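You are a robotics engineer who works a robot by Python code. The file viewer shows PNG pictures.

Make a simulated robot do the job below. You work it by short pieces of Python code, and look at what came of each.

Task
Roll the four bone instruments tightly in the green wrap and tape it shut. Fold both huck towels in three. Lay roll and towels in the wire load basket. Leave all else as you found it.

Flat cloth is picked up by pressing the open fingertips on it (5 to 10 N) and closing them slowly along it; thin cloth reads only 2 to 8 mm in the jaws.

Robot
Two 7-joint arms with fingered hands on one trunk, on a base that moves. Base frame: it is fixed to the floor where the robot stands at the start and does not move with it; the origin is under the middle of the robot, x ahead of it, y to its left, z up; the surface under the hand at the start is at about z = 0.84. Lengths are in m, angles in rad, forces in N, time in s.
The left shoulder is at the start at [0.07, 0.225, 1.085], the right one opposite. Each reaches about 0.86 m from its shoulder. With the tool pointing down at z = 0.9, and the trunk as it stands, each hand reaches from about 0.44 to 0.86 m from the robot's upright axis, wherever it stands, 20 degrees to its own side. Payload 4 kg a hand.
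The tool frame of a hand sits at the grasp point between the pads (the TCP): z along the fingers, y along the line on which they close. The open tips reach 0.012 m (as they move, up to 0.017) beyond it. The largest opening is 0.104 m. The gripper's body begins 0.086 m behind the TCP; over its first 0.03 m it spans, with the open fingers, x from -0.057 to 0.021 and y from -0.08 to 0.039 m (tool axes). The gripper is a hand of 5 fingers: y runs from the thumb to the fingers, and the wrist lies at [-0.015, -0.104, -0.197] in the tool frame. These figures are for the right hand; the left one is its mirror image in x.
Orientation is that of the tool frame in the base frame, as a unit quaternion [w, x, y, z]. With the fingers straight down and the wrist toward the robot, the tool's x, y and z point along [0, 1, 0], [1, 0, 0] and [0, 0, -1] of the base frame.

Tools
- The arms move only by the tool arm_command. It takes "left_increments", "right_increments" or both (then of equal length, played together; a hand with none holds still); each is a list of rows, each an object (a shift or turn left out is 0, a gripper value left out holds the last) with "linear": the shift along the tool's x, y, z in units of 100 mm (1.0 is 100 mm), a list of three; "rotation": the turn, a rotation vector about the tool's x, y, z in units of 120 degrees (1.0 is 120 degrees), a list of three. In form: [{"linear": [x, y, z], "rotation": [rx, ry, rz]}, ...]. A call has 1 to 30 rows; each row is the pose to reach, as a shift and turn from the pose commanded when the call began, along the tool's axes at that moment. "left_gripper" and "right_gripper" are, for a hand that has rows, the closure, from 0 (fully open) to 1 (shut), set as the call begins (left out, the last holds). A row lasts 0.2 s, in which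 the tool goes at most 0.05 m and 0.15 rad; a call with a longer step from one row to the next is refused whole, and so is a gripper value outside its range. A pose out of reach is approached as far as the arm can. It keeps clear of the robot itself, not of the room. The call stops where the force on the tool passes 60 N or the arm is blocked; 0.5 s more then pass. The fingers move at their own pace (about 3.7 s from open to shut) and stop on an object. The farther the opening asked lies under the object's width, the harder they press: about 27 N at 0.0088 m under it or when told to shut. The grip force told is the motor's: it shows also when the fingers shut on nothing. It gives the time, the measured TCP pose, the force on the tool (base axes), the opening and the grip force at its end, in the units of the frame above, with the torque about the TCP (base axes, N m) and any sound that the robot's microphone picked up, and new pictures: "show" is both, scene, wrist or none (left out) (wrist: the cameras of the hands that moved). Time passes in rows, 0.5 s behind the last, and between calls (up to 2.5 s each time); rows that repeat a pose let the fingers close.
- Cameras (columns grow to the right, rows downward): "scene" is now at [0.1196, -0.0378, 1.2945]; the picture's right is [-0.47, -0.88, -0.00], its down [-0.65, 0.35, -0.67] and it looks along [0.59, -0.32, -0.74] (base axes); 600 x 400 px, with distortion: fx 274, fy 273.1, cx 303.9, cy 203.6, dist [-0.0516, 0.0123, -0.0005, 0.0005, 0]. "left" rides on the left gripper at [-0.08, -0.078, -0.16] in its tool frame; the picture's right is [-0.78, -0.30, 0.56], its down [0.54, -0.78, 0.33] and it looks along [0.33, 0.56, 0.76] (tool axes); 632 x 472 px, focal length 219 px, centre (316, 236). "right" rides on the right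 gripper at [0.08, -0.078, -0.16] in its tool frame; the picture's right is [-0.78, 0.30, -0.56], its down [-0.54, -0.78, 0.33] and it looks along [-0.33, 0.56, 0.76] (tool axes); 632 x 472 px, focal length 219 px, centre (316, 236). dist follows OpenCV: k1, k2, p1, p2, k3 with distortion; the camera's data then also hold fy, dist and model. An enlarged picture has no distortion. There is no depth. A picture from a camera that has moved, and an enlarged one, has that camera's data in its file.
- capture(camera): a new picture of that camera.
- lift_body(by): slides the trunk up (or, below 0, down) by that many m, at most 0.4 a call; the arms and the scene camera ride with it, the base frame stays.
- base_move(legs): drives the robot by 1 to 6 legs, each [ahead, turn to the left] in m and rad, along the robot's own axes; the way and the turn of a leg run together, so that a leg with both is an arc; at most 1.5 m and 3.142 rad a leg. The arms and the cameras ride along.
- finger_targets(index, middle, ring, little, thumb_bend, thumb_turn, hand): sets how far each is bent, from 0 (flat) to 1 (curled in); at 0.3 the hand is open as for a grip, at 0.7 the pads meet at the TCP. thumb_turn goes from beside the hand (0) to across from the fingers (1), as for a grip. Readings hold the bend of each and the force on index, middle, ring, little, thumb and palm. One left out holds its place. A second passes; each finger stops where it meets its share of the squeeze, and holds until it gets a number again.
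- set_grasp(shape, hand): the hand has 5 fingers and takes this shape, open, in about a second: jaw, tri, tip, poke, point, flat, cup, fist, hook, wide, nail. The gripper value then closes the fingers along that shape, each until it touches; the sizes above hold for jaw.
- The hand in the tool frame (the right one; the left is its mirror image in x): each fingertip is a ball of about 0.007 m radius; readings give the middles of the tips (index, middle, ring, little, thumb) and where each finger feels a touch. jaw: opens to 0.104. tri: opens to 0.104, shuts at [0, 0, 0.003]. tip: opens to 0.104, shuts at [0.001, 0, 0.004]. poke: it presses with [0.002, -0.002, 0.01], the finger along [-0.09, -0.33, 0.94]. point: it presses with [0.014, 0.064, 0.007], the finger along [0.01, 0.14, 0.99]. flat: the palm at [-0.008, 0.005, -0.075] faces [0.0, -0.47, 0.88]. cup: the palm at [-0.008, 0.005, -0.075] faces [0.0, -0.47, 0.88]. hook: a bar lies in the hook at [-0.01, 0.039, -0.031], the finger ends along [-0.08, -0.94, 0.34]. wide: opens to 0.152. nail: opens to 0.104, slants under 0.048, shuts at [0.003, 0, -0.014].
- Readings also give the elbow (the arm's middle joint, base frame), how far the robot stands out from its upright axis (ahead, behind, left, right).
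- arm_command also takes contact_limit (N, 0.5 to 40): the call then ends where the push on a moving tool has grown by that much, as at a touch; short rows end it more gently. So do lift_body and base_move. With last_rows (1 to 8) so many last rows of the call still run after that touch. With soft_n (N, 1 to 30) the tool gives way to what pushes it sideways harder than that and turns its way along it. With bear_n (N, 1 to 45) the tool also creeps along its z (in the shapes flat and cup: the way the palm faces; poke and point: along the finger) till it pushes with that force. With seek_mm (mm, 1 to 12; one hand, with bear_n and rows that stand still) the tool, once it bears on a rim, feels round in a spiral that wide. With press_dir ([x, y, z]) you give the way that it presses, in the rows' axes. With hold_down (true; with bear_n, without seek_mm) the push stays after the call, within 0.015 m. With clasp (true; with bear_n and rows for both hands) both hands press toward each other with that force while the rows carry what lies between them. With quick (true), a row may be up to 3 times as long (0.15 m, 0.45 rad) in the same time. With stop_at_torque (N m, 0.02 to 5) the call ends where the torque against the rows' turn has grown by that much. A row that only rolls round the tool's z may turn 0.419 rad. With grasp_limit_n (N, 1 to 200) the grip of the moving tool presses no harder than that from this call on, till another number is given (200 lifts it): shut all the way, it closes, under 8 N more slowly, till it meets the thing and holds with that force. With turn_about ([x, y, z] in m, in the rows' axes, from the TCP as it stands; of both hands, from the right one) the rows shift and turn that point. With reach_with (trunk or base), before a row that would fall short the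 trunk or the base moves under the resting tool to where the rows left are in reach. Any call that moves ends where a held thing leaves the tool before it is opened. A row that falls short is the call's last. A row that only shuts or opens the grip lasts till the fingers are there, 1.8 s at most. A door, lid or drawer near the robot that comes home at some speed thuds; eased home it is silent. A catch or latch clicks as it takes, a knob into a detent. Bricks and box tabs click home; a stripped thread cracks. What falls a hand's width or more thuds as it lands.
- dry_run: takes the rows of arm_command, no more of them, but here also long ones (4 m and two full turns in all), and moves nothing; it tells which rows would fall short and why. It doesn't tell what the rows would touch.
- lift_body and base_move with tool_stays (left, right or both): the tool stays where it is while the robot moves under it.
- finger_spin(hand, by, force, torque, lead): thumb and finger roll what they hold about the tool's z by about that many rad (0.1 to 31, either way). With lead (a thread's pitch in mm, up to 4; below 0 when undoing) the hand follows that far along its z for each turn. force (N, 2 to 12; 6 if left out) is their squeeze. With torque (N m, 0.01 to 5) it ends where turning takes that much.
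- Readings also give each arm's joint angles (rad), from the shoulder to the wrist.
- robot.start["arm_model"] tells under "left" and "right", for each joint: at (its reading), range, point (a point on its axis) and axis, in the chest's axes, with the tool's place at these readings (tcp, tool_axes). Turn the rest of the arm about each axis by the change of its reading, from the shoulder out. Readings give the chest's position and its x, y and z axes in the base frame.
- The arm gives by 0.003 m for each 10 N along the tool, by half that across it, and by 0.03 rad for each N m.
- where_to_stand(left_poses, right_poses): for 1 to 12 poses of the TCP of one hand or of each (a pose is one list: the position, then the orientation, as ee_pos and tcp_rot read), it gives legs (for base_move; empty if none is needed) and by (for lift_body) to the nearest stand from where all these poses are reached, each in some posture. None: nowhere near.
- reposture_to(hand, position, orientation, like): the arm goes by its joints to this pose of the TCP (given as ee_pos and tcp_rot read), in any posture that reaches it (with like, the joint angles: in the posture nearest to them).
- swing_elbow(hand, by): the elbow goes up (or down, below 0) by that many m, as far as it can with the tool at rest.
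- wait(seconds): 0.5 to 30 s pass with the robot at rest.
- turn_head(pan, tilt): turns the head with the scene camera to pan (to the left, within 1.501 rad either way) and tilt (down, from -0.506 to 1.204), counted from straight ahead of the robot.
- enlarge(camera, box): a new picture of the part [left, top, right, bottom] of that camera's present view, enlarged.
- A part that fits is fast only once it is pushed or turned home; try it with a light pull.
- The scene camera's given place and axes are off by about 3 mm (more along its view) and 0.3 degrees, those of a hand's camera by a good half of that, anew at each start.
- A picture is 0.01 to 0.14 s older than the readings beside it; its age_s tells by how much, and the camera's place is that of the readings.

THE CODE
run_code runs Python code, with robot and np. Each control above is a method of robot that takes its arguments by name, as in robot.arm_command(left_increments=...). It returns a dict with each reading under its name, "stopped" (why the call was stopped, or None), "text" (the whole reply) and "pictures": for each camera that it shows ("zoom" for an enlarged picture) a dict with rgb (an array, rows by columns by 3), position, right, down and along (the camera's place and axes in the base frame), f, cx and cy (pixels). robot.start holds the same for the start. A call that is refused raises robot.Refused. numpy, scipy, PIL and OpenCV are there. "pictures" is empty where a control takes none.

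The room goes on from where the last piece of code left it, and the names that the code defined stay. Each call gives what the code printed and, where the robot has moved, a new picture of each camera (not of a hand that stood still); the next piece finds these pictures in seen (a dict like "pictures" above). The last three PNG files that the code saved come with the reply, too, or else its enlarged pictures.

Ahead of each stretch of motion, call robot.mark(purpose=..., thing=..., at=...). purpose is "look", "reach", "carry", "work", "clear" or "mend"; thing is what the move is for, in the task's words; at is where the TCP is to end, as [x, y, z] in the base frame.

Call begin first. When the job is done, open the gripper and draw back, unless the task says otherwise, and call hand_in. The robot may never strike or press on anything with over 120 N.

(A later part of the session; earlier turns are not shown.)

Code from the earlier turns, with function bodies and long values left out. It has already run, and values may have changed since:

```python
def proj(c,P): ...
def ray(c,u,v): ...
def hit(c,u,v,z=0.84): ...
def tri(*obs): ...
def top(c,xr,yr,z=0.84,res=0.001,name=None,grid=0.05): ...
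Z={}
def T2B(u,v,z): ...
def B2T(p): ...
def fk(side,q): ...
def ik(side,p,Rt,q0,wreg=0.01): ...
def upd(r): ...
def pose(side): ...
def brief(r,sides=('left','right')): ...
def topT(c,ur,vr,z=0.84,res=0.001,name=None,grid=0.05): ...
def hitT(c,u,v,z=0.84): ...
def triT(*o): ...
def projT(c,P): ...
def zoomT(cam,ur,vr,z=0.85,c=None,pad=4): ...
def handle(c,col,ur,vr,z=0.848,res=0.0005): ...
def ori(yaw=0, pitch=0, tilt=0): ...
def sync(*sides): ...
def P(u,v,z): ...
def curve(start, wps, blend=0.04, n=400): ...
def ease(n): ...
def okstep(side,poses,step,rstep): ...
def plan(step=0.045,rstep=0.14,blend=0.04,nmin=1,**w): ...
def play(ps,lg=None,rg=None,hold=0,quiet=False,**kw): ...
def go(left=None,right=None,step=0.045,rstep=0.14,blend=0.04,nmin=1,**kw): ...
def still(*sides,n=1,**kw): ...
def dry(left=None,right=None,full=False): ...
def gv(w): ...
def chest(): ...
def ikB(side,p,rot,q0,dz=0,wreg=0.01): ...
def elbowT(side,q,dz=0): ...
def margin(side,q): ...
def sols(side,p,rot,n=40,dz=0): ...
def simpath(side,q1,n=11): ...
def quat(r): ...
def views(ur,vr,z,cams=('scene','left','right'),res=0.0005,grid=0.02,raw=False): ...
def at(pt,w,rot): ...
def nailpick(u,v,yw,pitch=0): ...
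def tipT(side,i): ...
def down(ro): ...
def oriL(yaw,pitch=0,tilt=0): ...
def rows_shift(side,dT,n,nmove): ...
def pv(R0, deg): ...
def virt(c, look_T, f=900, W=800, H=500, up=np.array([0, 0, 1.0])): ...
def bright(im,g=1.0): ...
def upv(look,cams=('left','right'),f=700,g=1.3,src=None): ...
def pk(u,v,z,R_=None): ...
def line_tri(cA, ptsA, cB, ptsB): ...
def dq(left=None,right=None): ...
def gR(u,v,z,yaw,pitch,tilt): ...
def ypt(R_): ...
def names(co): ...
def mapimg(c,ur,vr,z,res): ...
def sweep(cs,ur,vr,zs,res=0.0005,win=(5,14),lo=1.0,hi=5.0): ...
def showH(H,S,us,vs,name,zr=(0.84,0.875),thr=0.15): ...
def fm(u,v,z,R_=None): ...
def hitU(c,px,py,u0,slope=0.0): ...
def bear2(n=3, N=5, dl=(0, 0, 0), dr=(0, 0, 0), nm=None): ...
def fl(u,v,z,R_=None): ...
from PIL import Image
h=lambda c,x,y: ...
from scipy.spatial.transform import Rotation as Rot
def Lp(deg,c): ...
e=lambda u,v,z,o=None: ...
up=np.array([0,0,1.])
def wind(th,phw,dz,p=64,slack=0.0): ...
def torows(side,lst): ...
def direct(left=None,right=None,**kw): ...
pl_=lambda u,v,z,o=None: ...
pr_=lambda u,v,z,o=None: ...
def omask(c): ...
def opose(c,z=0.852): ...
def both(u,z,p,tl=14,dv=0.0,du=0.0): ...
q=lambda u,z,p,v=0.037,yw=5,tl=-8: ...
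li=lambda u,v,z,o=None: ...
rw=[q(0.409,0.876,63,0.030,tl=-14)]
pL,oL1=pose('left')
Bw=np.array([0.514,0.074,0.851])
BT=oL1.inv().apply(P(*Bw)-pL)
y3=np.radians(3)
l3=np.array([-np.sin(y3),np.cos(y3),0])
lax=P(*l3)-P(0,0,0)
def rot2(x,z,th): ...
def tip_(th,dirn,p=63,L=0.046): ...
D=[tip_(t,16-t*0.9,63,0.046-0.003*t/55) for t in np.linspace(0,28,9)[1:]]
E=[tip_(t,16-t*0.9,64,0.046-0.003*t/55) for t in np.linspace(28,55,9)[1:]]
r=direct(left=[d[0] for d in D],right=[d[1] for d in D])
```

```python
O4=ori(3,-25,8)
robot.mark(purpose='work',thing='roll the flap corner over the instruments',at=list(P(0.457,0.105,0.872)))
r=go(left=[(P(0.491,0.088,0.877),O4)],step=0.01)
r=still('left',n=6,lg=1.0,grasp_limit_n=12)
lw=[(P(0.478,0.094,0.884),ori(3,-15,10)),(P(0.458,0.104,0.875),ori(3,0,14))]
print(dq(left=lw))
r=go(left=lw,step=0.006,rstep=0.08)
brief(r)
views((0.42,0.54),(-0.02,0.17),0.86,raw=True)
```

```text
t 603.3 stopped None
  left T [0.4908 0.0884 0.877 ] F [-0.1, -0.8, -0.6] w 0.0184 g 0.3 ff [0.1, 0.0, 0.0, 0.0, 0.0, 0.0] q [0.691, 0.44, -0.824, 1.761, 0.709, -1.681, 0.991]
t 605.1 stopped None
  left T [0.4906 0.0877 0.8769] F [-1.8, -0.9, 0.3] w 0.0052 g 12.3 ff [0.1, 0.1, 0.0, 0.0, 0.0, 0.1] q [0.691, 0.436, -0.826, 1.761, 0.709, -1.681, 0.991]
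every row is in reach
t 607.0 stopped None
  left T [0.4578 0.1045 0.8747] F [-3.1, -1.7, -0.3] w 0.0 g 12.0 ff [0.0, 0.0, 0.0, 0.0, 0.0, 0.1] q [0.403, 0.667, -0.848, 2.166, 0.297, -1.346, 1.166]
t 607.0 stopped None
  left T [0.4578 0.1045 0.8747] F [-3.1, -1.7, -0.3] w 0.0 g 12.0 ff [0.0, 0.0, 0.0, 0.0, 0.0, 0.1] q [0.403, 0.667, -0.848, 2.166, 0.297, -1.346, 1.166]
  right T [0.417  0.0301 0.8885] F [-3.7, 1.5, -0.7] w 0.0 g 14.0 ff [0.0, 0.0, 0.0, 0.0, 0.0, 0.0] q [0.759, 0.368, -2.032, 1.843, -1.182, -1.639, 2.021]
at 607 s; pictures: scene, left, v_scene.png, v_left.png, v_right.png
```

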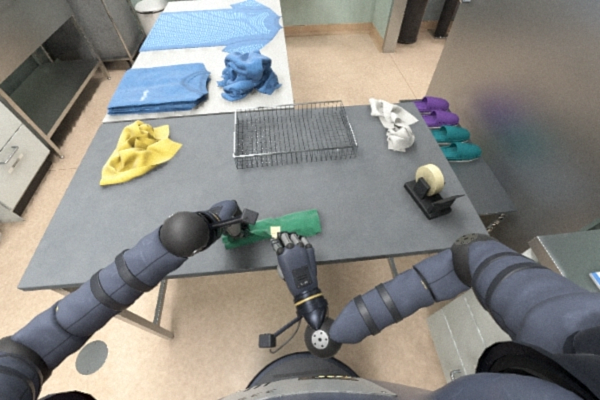

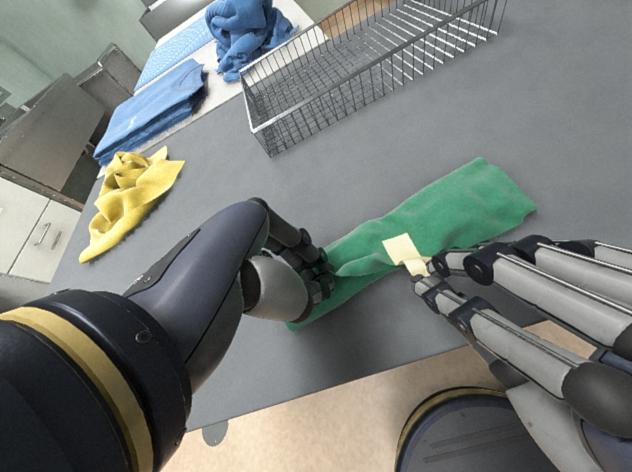

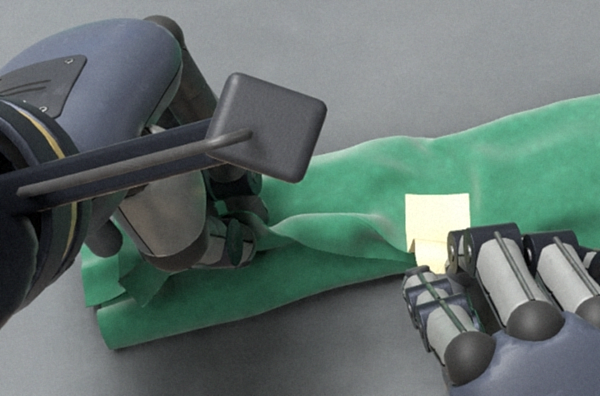

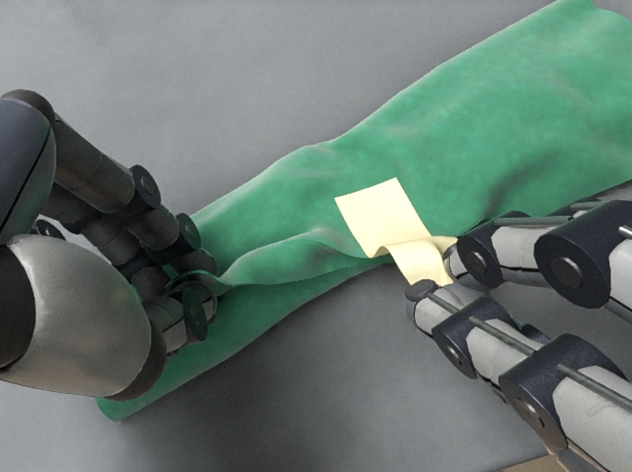

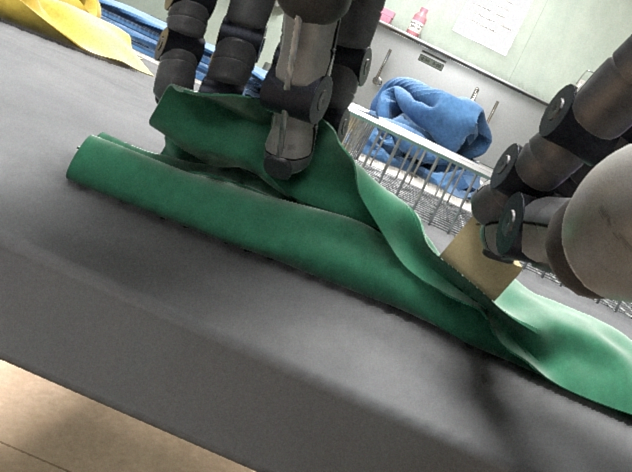

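```python
O5=ori(6,4,14)
r=go(left=[(P(0.450,0.110,0.870),O5)],step=0.005)
r=still('left',n=1,lg=gv(0.016))
OE_=ori(8,0,12)
lw=[(P(0.440,0.118,0.872),O5),(P(0.434,0.130,0.876),O5),(P(0.445,0.145,0.895),OE_),(P(0.460,0.150,0.895),OE_)]
print(dq(left=lw))
robot.mark(purpose='reach',thing='left end of the roll',at=list(P(0.46,0.143,0.853)))
r=go(left=lw[:2],step=0.006)
r=go(left=lw[2:],step=0.008,lg=gv(0.062))
views((0.41,0.54),(-0.02,0.18),0.855,raw=True)
```

```text
t 608.1 stopped None
  left T [0.4503 0.1099 0.8707] F [-1.6, -1.2, 2.2] w 0.0 g 12.4 ff [0.0, 0.1, 0.0, 0.0, 0.0, 0.0] q [0.323, 0.677, -0.855, 2.213, 0.131, -1.326, 1.248]
t 608.8 stopped None
  left T [0.4503 0.1098 0.869 ] F [-1.8, -2.6, 0.5] w 0.0112 g 0.1 ff [0.1, 0.0, 0.0, 0.0, 0.0, 0.0] q [0.332, 0.675, -0.86, 2.206, 0.145, -1.333, 1.236]
every row is in reach
t 610.5 stopped None
  left T [0.4335 0.1299 0.8765] F [-3.1, -0.7, 1.8] w 0.016 g 0.0 ff [0.1, 0.0, 0.0, 0.0, 0.0, 0.0] q [0.278, 0.756, -0.827, 2.286, 0.145, -1.323, 1.258]
t 612.4 stopped None
  left T [0.4604 0.1503 0.8951] F [-1.6, -0.5, 0.5] w 0.0616 g 0.1 ff [0.1, 0.0, 0.0, 0.0, 0.1, 0.0] q [0.391, 0.749, -0.763, 2.225, 0.339, -1.421, 1.194]
at 612 s; pictures: scene, left, v_scene.png, v_left.png, v_right.png
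```

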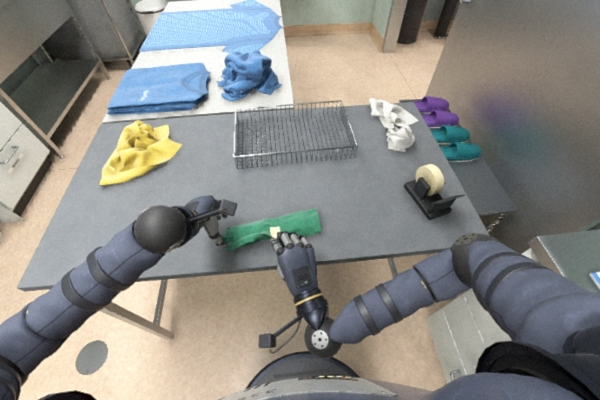

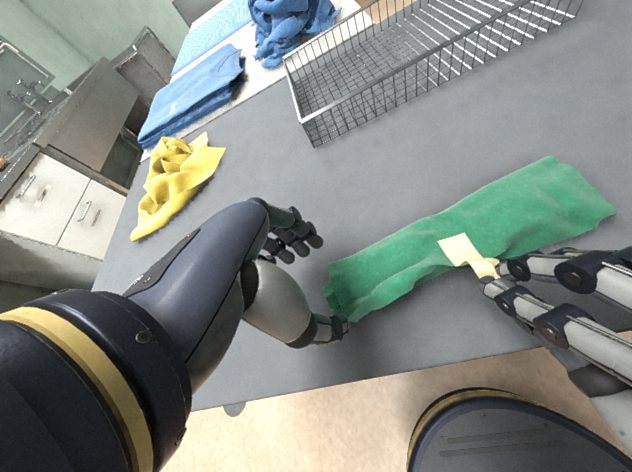

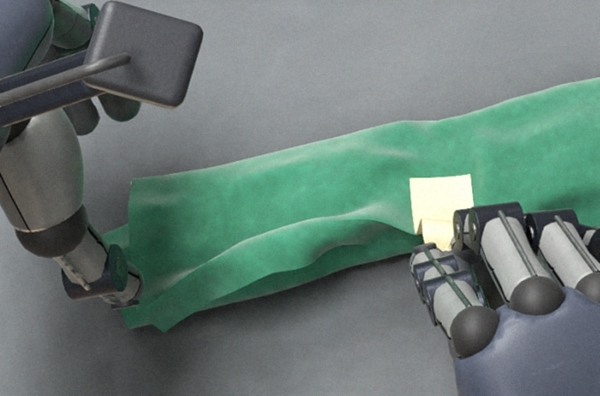

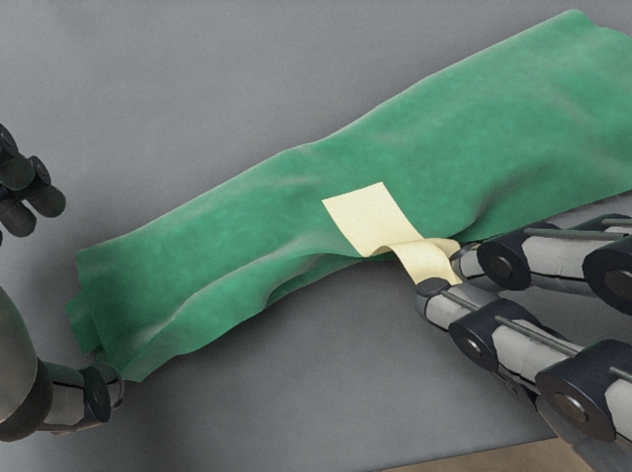

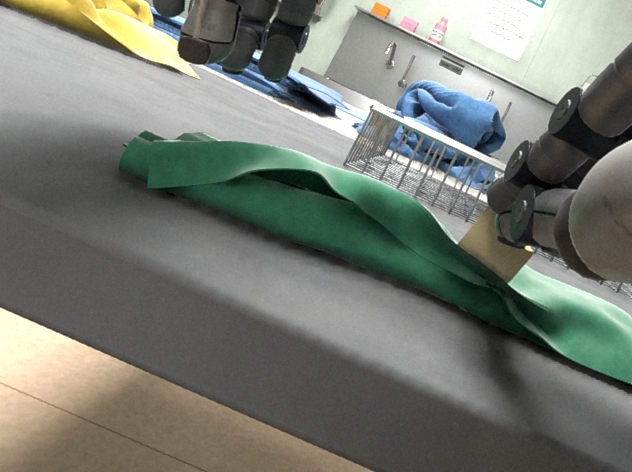

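```python
topT(seen['left'],(0.39,0.56),(-0.11,0.19),z=0.853,res=0.0004,name='t_left.png',grid=0.02)
topT(Z['scene'],(0.39,0.56),(-0.05,0.19),z=0.853,res=0.0003,name='t_scene.png',grid=0.02)
```

```text
at 612 s; pictures: t_left.png, t_scene.png
```

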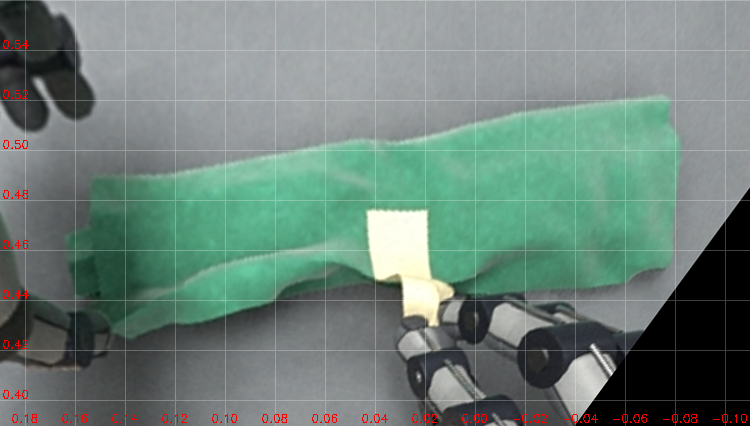

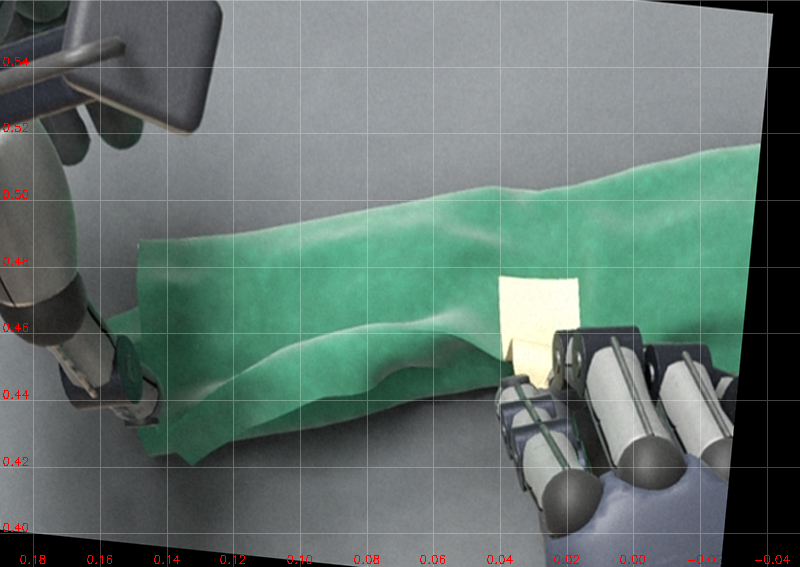

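```python
OE_=ori(2,0,5)
lw=[(P(0.458,0.141,0.872),OE_),(P(0.458,0.139,0.8555),OE_)]
print(dq(left=lw))
r=go(left=lw,step=0.012,lg=gv(0.068))
r=still('left',n=3,bear_n=5)
print([np.round(tipT('left',i),4) for i in range(5)])
r=still('left',n=13,bear_n=5,lg=1.0,grasp_limit_n=10)
r=still('left',n=2,lg=1.0,grasp_limit_n=18)
print([np.round(tipT('left',i),4) for i in range(5)])
views((0.41,0.54),(-0.02,0.18),0.855,raw=True)
```

```text
every row is in reach
t 613.9 stopped None
  left T [0.4578 0.1388 0.8553] F [-0.6, -0.5, 0.8] w 0.0672 g 0.0 ff [0.0, 0.1, 0.0, 0.0, 0.1, 0.0] q [0.414, 0.705, -0.894, 2.143, 0.237, -1.391, 1.112]
t 614.9 stopped None
  left T [0.4589 0.1387 0.8527] F [-3.1, 1.8, 3.7] w 0.0672 g 0.0 ff [0.1, 4.6, 0.0, 0.0, 0.0, 0.0] q [0.412, 0.7, -0.895, 2.131, 0.232, -1.388, 1.11]
[array([0.5002, 0.1336, 0.8488]), array([0.4978, 0.1511, 0.8491]), array([0.4985, 0.1683, 0.8491]), array([0.5015, 0.1844, 0.8619]), array([0.4173, 0.1367, 0.8496])]
t 621.3 stopped None
  left T [0.458  0.1385 0.8519] F [-3.0, 1.4, 5.0] w 0.0 g 9.8 ff [1.3, 1.5, 0.0, 0.0, 0.4, 0.0] q [0.412, 0.702, -0.894, 2.131, 0.239, -1.386, 1.108]
t 622.2 stopped None
  left T [0.4582 0.1386 0.8523] F [-1.9, 1.5, 4.5] w 0.0 g 18.1 ff [1.4, 0.9, 0.0, 0.0, 0.0, 0.0] q [0.412, 0.702, -0.894, 2.131, 0.239, -1.388, 1.108]
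[array([0.464 , 0.1335, 0.848 ]), array([0.4602, 0.1492, 0.8478]), array([0.4572, 0.1667, 0.849 ]), array([0.4582, 0.1821, 0.8597]), array([0.4489, 0.1368, 0.8495])]
at 623 s; pictures: scene, left, v_scene.png, v_left.png, v_right.png
```

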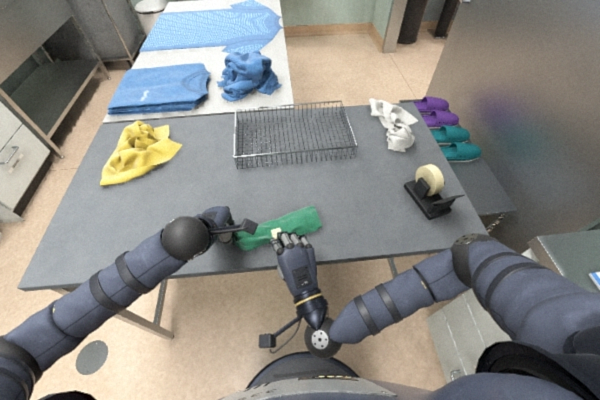

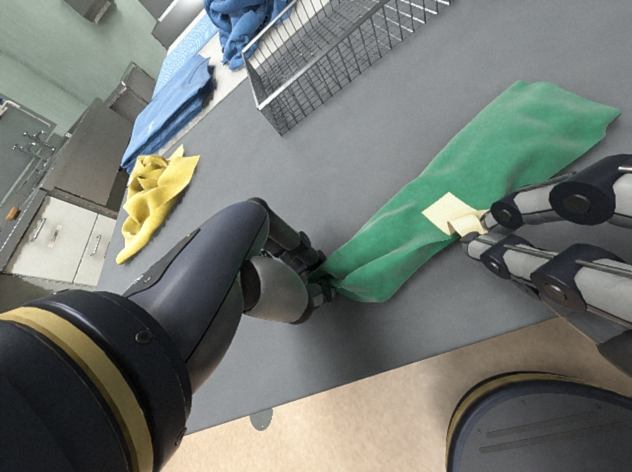

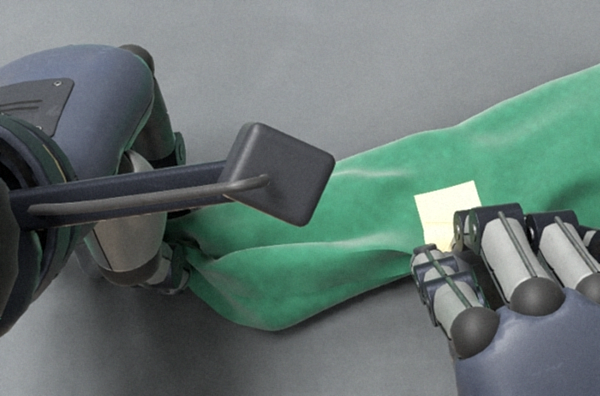

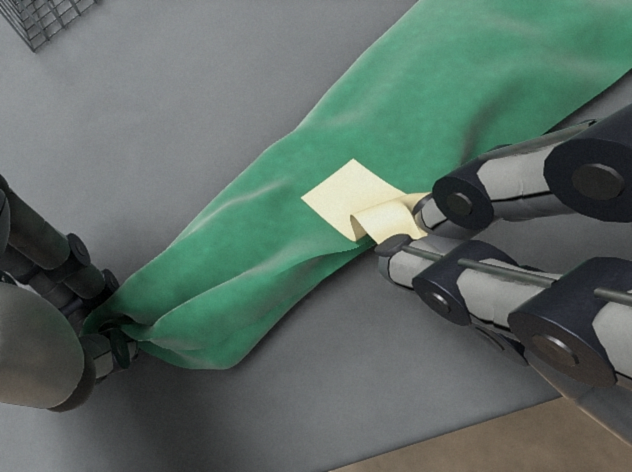

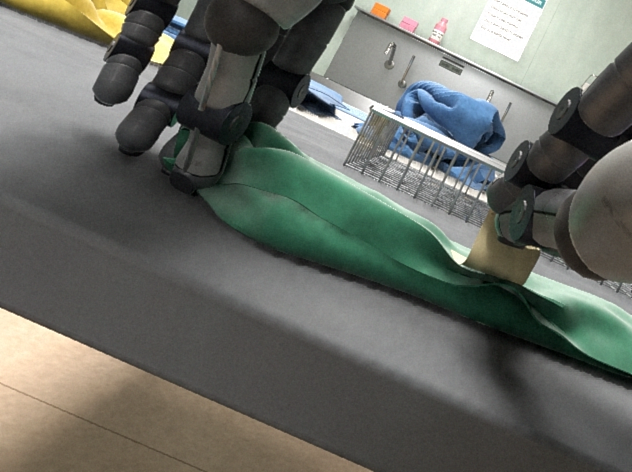

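```python
sync()
lw=[(P(0.460,0.139,0.868),ori(2,-4,8)),(P(0.464,0.138,0.890),ori(2,-14,12))]
rw=[q(0.416,0.889,63,0.029,tl=-14),q(0.414,0.893,63,0.028,tl=-14)]
print(dq(left=lw,right=rw))
robot.mark(purpose='work',thing='lift the roll end to tape round it',at=list(P(0.47,0.13,0.93)))
r=go(left=lw,right=rw,step=0.006); sync()
views((0.41,0.54),(-0.10,0.17),0.865,raw=True)
```

```text
every row is in reach
t 624.8 stopped None
  left T [0.464  0.1385 0.8882] F [-2.3, -0.8, -0.6] w 0.0 g 18.4 ff [0.0, 0.0, 0.0, 0.0, 0.0, 0.0] q [0.536, 0.689, -0.764, 2.054, 0.668, -1.499, 1.03]
  right T [0.4107 0.0288 0.8947] F [-3.2, -0.3, 0.2] w 0.0 g 14.2 ff [0.1, 0.0, 0.1, 0.0, 0.0, 0.0] q [0.756, 0.375, -2.033, 1.873, -1.19, -1.648, 1.998]
at 625 s; pictures: scene, right, left, v_scene.png, v_left.png, v_right.png
```

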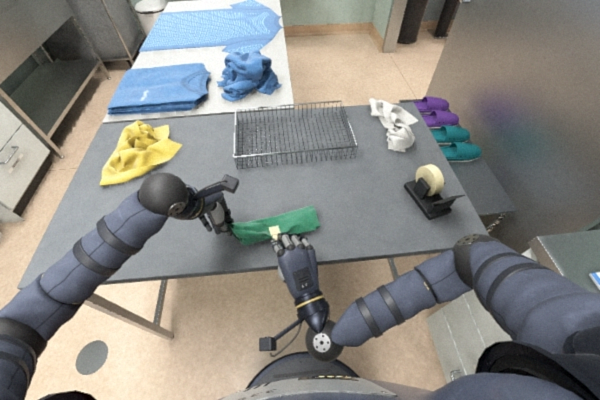

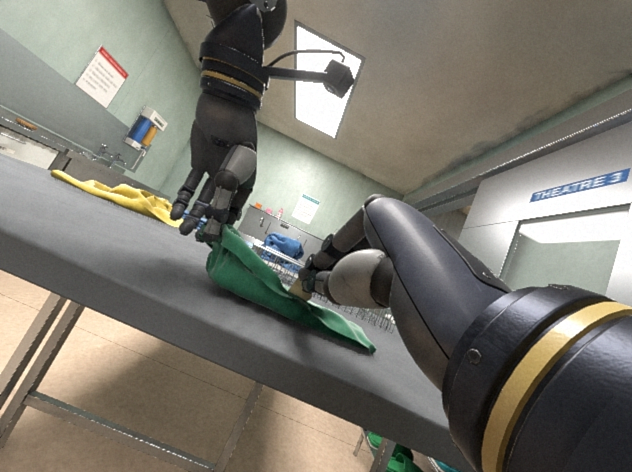

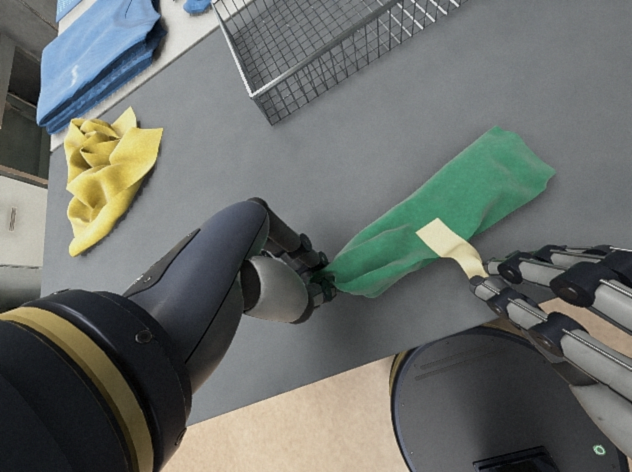

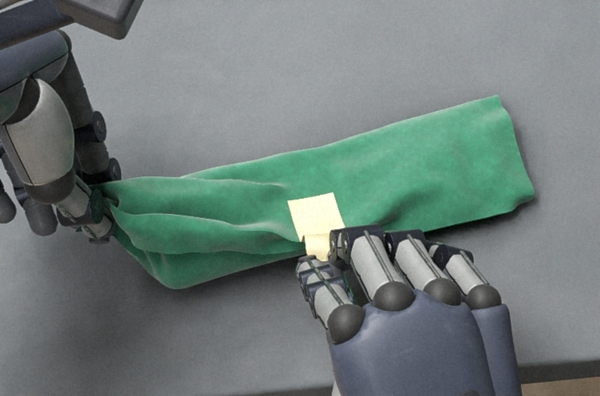

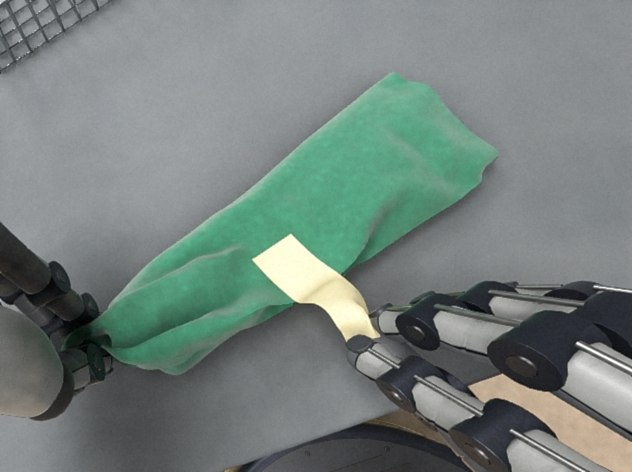

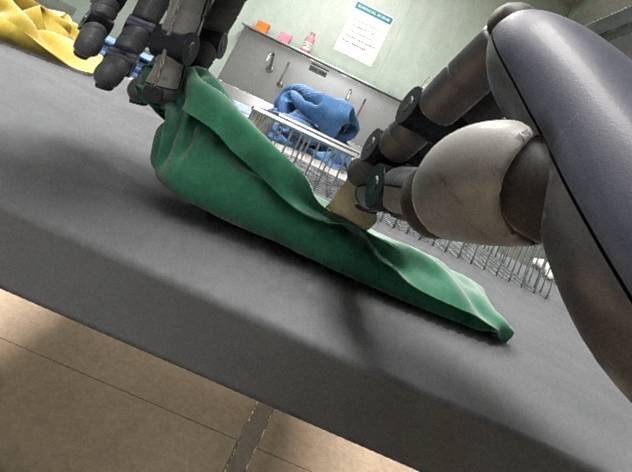

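```python
lw=[(P(0.470,0.134,0.912),ori(2,-30,16)),(P(0.477,0.128,0.938),ori(2,-45,20))]
rw=[q(0.415,0.899,63,0.027,tl=-12),q(0.418,0.906,63,0.026,tl=-10)]
print(dq(left=lw,right=rw))
r=go(left=lw,right=rw,step=0.006); sync()
views((0.41,0.54),(-0.10,0.16),0.88,raw=True)
```

```text
every row is in reach
t 627.6 stopped None
  left T [0.4771 0.1278 0.9378] F [-3.7, -1.1, -1.1] w 0.0 g 17.7 ff [0.0, 0.0, 0.0, 0.0, 0.1, 0.0] q [0.803, 0.557, -0.728, 1.639, 1.208, -1.789, 1.031]
  right T [0.4143 0.0275 0.9074] F [-2.7, -0.4, 0.5] w 0.0 g 14.3 ff [0.0, 0.0, 0.1, 0.0, 0.1, 0.1] q [0.764, 0.36, -2.011, 1.909, -1.15, -1.691, 1.915]
at 628 s; pictures: scene, right, left, v_scene.png, v_left.png, v_right.png
```

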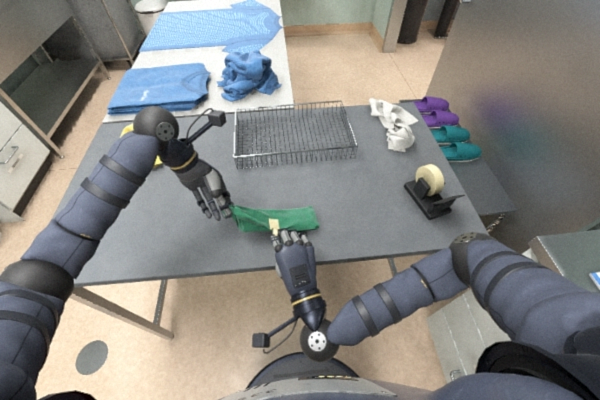

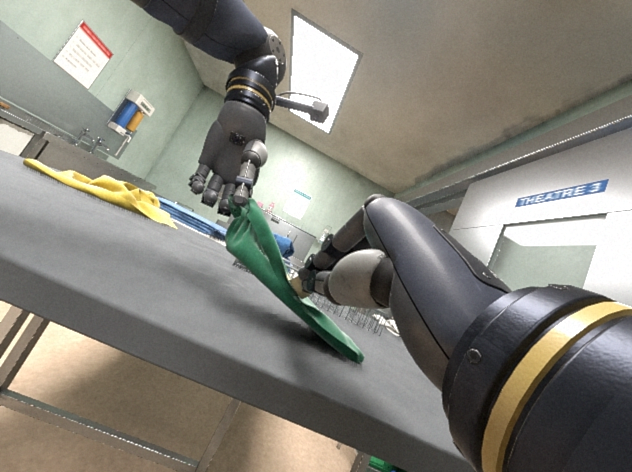

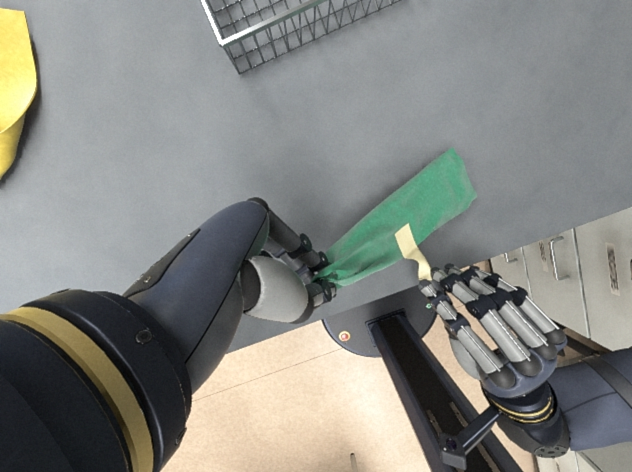

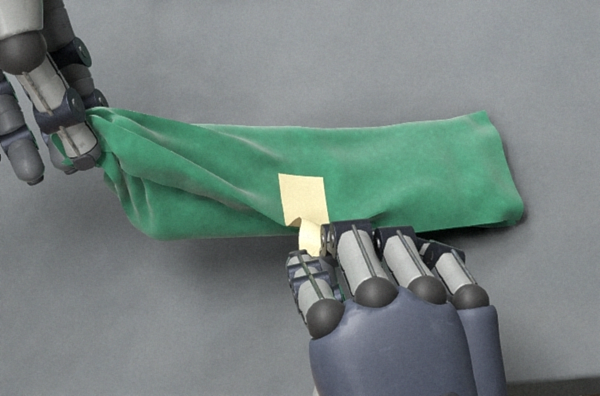

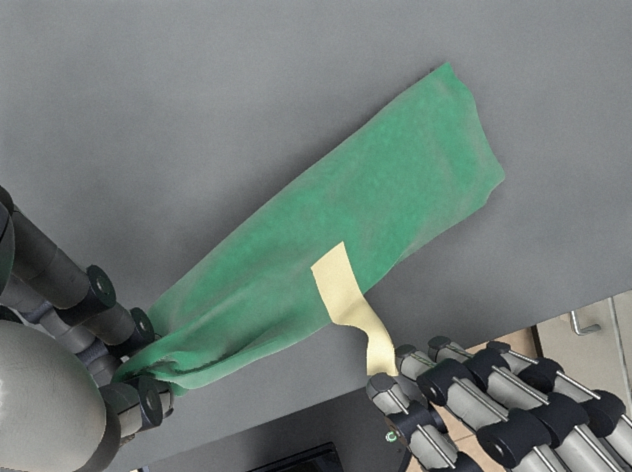

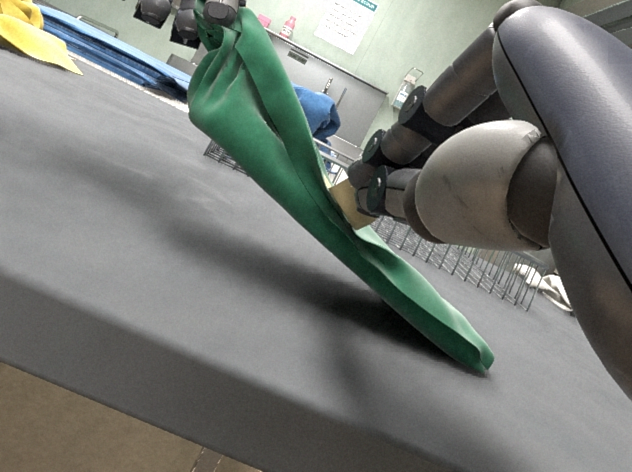

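```python
ZL=robot.enlarge(camera='left',box=[380,212,450,296])['pictures']['zoom']; Image.fromarray(ZL['rgb']).save('a.png')
ZR=robot.enlarge(camera='right',box=[265,255,335,330])['pictures']['zoom']; Image.fromarray(ZR['rgb']).save('b.png')
ZS=robot.enlarge(camera='scene',box=[255,205,300,245])['pictures']['zoom']; Image.fromarray(ZS['rgb']).save('c.png')
```

```text
at 628 s; pictures: a.png, b.png, c.png
```

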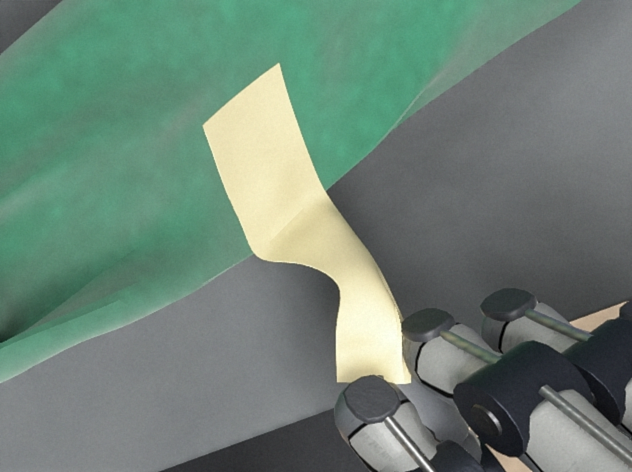

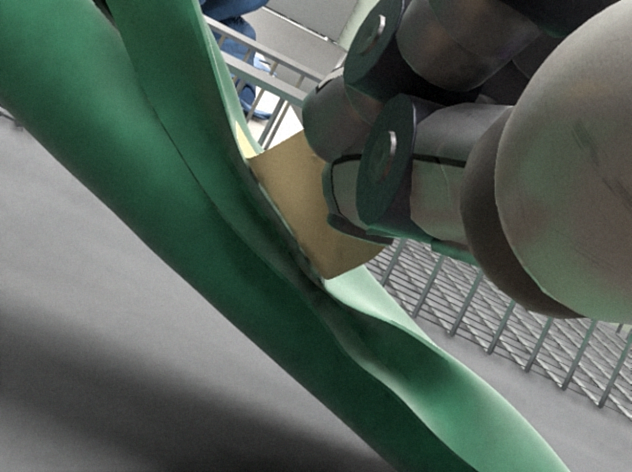

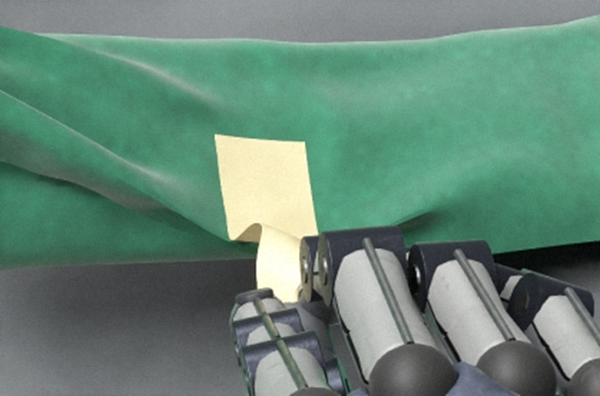

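```python
print('end L',triT((ZL,203,125),(ZS,215,135)),'end R',triT((ZL,280,64),(ZS,304,142)))
print('bend L',triT((ZL,255,255),(ZS,229,239),(ZR,248,163)))
print('bend R',triT((ZL,326,192),(ZR,325,280)))
print('tail L',triT((ZL,336,382),(ZS,258,300)))
for px in [(120,210),(250,340),(385,470)]:
    print('bottom sil',px,[np.round(hitU(ZR,px[0],px[1],u),4) for u in (0.452,0.46)])
for px in [(170,140),(240,235),(300,300),(370,370)]:
    print('T edge',px,[np.round(hitU(ZR,px[0],px[1],u),4) for u in (0.447,0.452)])
print('near sil scene',[np.round(hitT(ZS,x,y,z),4) for x,y,z in [(200,259,0.882),(460,252,0.862)]])
print('far sil scene',[np.round(hitT(ZS,x,y,z),4) for x,y,z in [(250,41,0.885)]])
print('near sil left',[np.round(hitT(ZL,x,y,z),4) for x,y,z in [(250,257,0.884),(330,190,0.878)]])
print([np.round(tipT('right',i),4) for i in (0,1,4)])
```

```text
end L (array([0.4761, 0.0405, 0.8928]), array([0.0017, 0.0017])) end R (array([0.4788, 0.0197, 0.882 ]), array([0.0016, 0.0016]))
bend L (array([0.4477, 0.0391, 0.893 ]), array([0.0012, 0.0026, 0.0015]))
bend R (array([0.4501, 0.0202, 0.882 ]), array([0.0003, 0.0003]))
tail L (array([0.4235, 0.0329, 0.9032]), array([0.0035, 0.0035]))
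bottom sil (120, 210) [array([0.452 , 0.0551, 0.8774]), array([0.46  , 0.0549, 0.876 ])]
bottom sil (250, 340) [array([0.452 , 0.0268, 0.8679]), array([0.46  , 0.0257, 0.8661])]
bottom sil (385, 470) [array([ 0.452 , -0.0027,  0.8585]), array([ 0.46  , -0.0049,  0.8564])]
T edge (170, 140) [array([0.447 , 0.0533, 0.8914]), array([0.452 , 0.0532, 0.8908])]
T edge (240, 235) [array([0.447 , 0.0366, 0.8829]), array([0.452 , 0.036 , 0.8821])]
T edge (300, 300) [array([0.447 , 0.0232, 0.8778]), array([0.452 , 0.0224, 0.8769])]
T edge (370, 370) [array([0.447 , 0.008 , 0.8727]), array([0.452 , 0.0068, 0.8717])]
near sil scene [array([0.4494, 0.0444, 0.882 ]), array([ 0.4565, -0.0174,  0.862 ])]
far sil scene [array([0.5089, 0.0301, 0.885 ])]
near sil left [array([0.4436, 0.0386, 0.884 ]), array([0.4485, 0.0174, 0.878 ])]
[array([0.417 , 0.0319, 0.9068]), array([0.4223, 0.0173, 0.9069]), array([0.417 , 0.0252, 0.901 ])]
at 628 s; pictures: none, as the robot has not moved
```

```python
print('far sil left',[np.round(hitT(Z['left'],275,203,z),4) for z in (0.88,0.887)])
rw=[q(0.407,0.890,61,0.030,tl=-15),q(0.404,0.876,59,0.034,tl=-18)]
print(dq(right=rw))
robot.mark(purpose='work',thing='pull the wrap tight by the tape',at=list(rw[-1][0]))
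r=go(right=rw,step=0.005); brief(r)
views((0.40,0.53),(-0.08,0.14),0.88,raw=True)
```

```text
far sil left [array([0.5065, 0.0451, 0.88  ]), array([0.5077, 0.047 , 0.887 ])]
every row is in reach
t 629.8 stopped None
  right T [0.3996 0.0338 0.8789] F [-0.9, -2.0, 0.4] w 0.0 g 14.3 ff [0.0, 0.0, 0.1, 0.0, 0.0, 0.0] q [0.749, 0.393, -2.047, 1.881, -1.169, -1.588, 2.061]
t 629.8 stopped None
  left T [0.4771 0.1279 0.9378] F [-3.6, -1.0, -0.6] w 0.0 g 18.4 ff [0.1, 0.0, 0.1, 0.0, 0.0, 0.0] q [0.803, 0.557, -0.728, 1.639, 1.206, -1.789, 1.031]
  right T [0.3996 0.0338 0.8789] F [-0.9, -2.0, 0.4] w 0.0 g 14.3 ff [0.0, 0.0, 0.1, 0.0, 0.0, 0.0] q [0.749, 0.393, -2.047, 1.881, -1.169, -1.588, 2.061]
at 631 s; pictures: scene, right, v_scene.png, v_left.png, v_right.png
```

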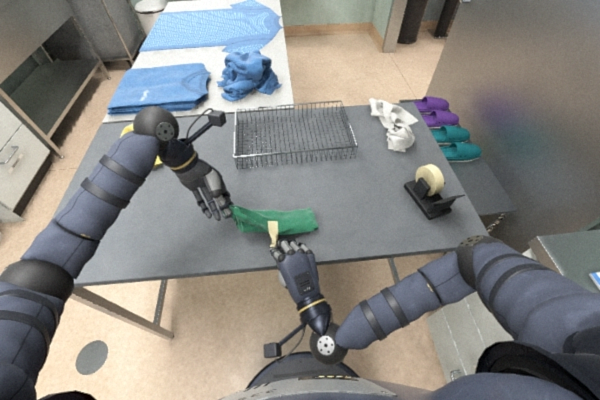

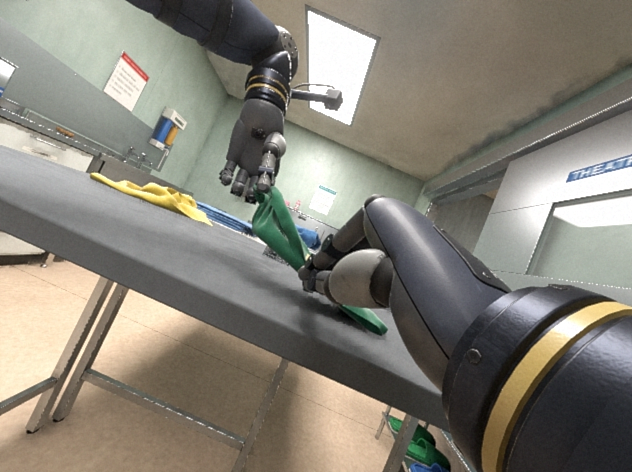

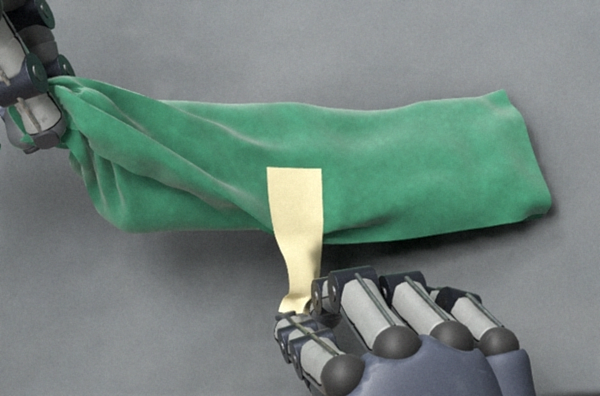

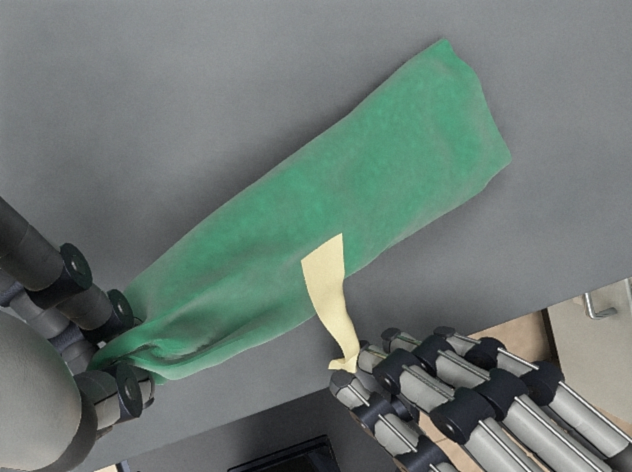

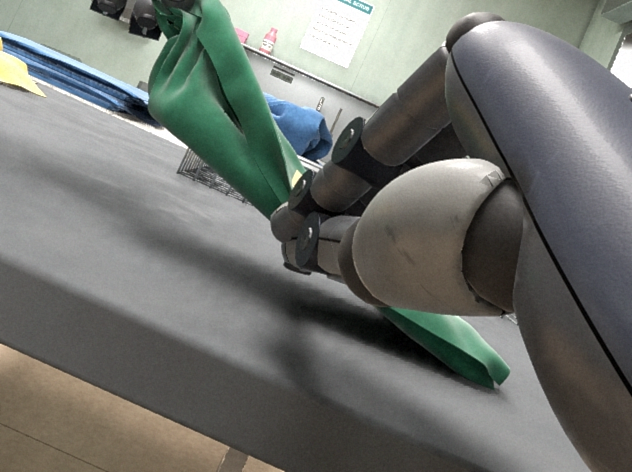

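```python
lw=[(P(0.478,0.121,0.955),ori(2,-45,24)),(P(0.479,0.112,0.972),ori(2,-45,28))]
rw=[q(0.408,0.876,58,0.036,tl=-21),q(0.420,0.869,58,0.039,tl=-24)]
rw2=[q(0.437,0.867,59,0.042,tl=-25),q(0.452,0.868,60,0.042,tl=-25)]
print(dq(left=lw,right=rw),dq(right=rw+rw2))
robot.mark(purpose='work',thing='stick the tape round the roll',at=list(rw2[-1][0]))
r=go(left=lw,right=rw,step=0.005)
r=go(right=rw2[:1],step=0.004,contact_limit=8); brief(r)
views((0.41,0.53),(-0.08,0.12),0.885,raw=True)
```

```text
every row is in reach every row is in reach
t 633.6 stopped None
  left T [0.4789 0.1119 0.9717] F [-2.9, -0.6, -1.8] w 0.0 g 18.6 ff [0.0, 0.0, 0.0, 0.0, 0.0, 0.1] q [0.827, 0.592, -0.714, 1.693, 1.309, -1.73, 1.171]
  right T [0.4168 0.0384 0.8711] F [-3.1, 1.3, -0.7] w 0.0 g 3.0 ff [0.0, 0.0, 0.1, 0.1, 0.0, 0.0] q [0.805, 0.415, -2.072, 1.829, -1.175, -1.482, 2.232]
t 635.4 stopped None
  right T [0.4328 0.042  0.8691] F [-5.0, 0.3, -0.6] w 0.0 g 14.2 ff [0.1, 0.1, 0.0, 0.1, 0.1, 0.1] q [0.82, 0.408, -2.054, 1.787, -1.168, -1.443, 2.262]
t 635.4 stopped None
  left T [0.479  0.1117 0.9719] F [-3.0, -0.6, -1.8] w 0.0 g 18.2 ff [0.0, 0.0, 0.0, 0.0, 0.0, 0.0] q [0.829, 0.592, -0.714, 1.693, 1.309, -1.73, 1.171]
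  right T [0.4328 0.042  0.8691] F [-5.0, 0.3, -0.6] w 0.0 g 14.2 ff [0.1, 0.1, 0.0, 0.1, 0.1, 0.1] q [0.82, 0.408, -2.054, 1.787, -1.168, -1.443, 2.262]
at 637 s; pictures: scene, right, left, v_scene.png, v_left.png, v_right.png
```

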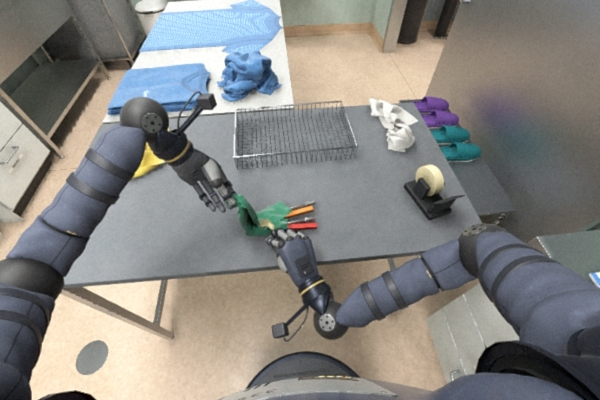

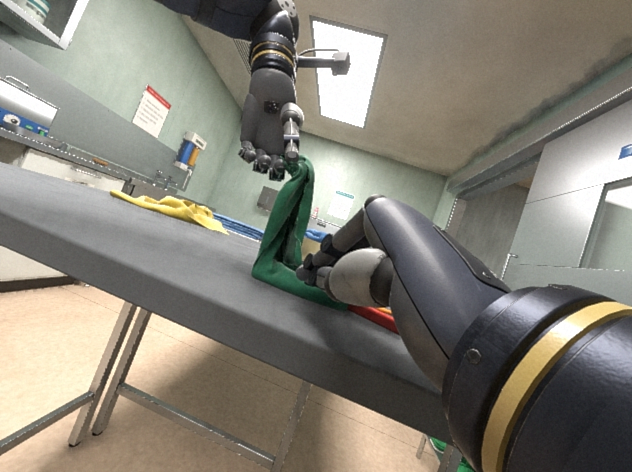

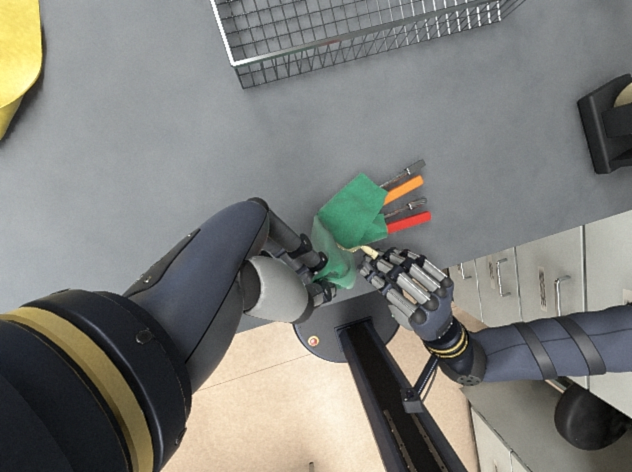

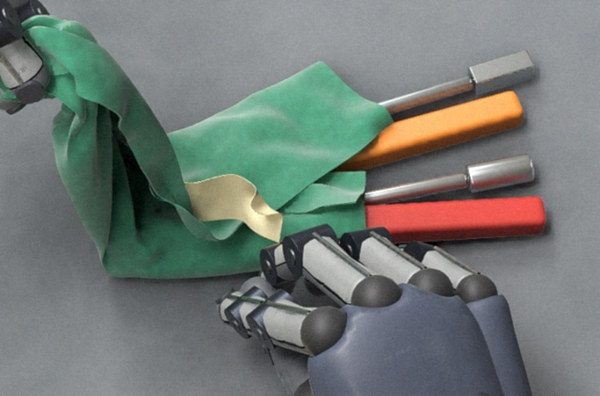

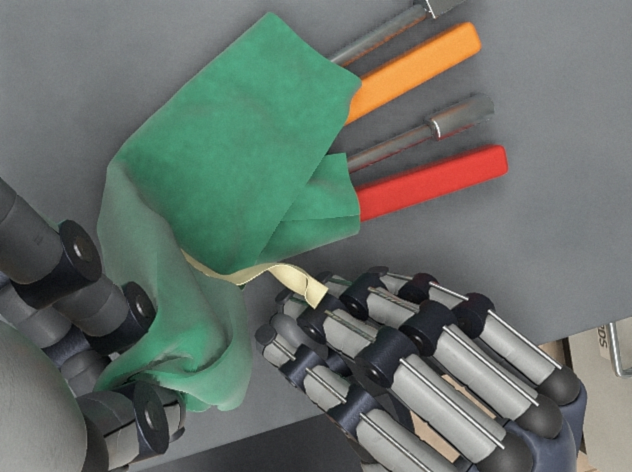

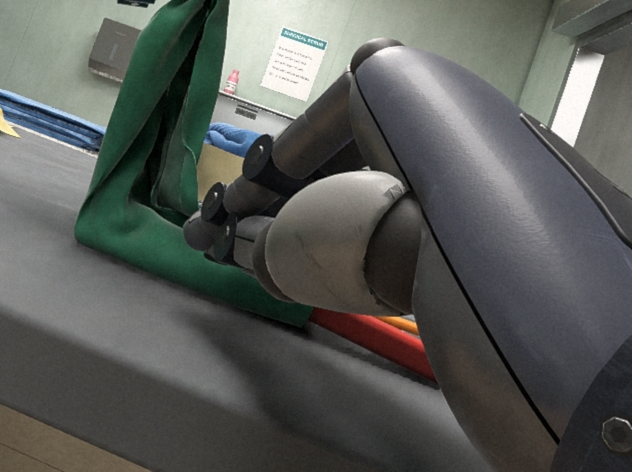

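```python
print([np.round(tipT('right',i),4) for i in range(5)])
ZL=robot.enlarge(camera='left',box=[330,222,400,285])['pictures']['zoom']; Image.fromarray(ZL['rgb']).save('a.png')
ZS=robot.enlarge(camera='scene',box=[250,208,295,245])['pictures']['zoom']; Image.fromarray(ZS['rgb']).save('c.png')
topT(Z['left'],(0.40,0.58),(-0.11,0.15),z=0.85,res=0.0004,name='t_left.png',grid=0.02)
```

```text
[array([0.4309, 0.052 , 0.8704]), array([0.4433, 0.0353, 0.8669]), array([0.4449, 0.0187, 0.8633]), array([ 0.442 , -0.0006,  0.8678]), array([0.436 , 0.0414, 0.869 ])]
at 639 s; pictures: a.png, c.png, t_left.png
```

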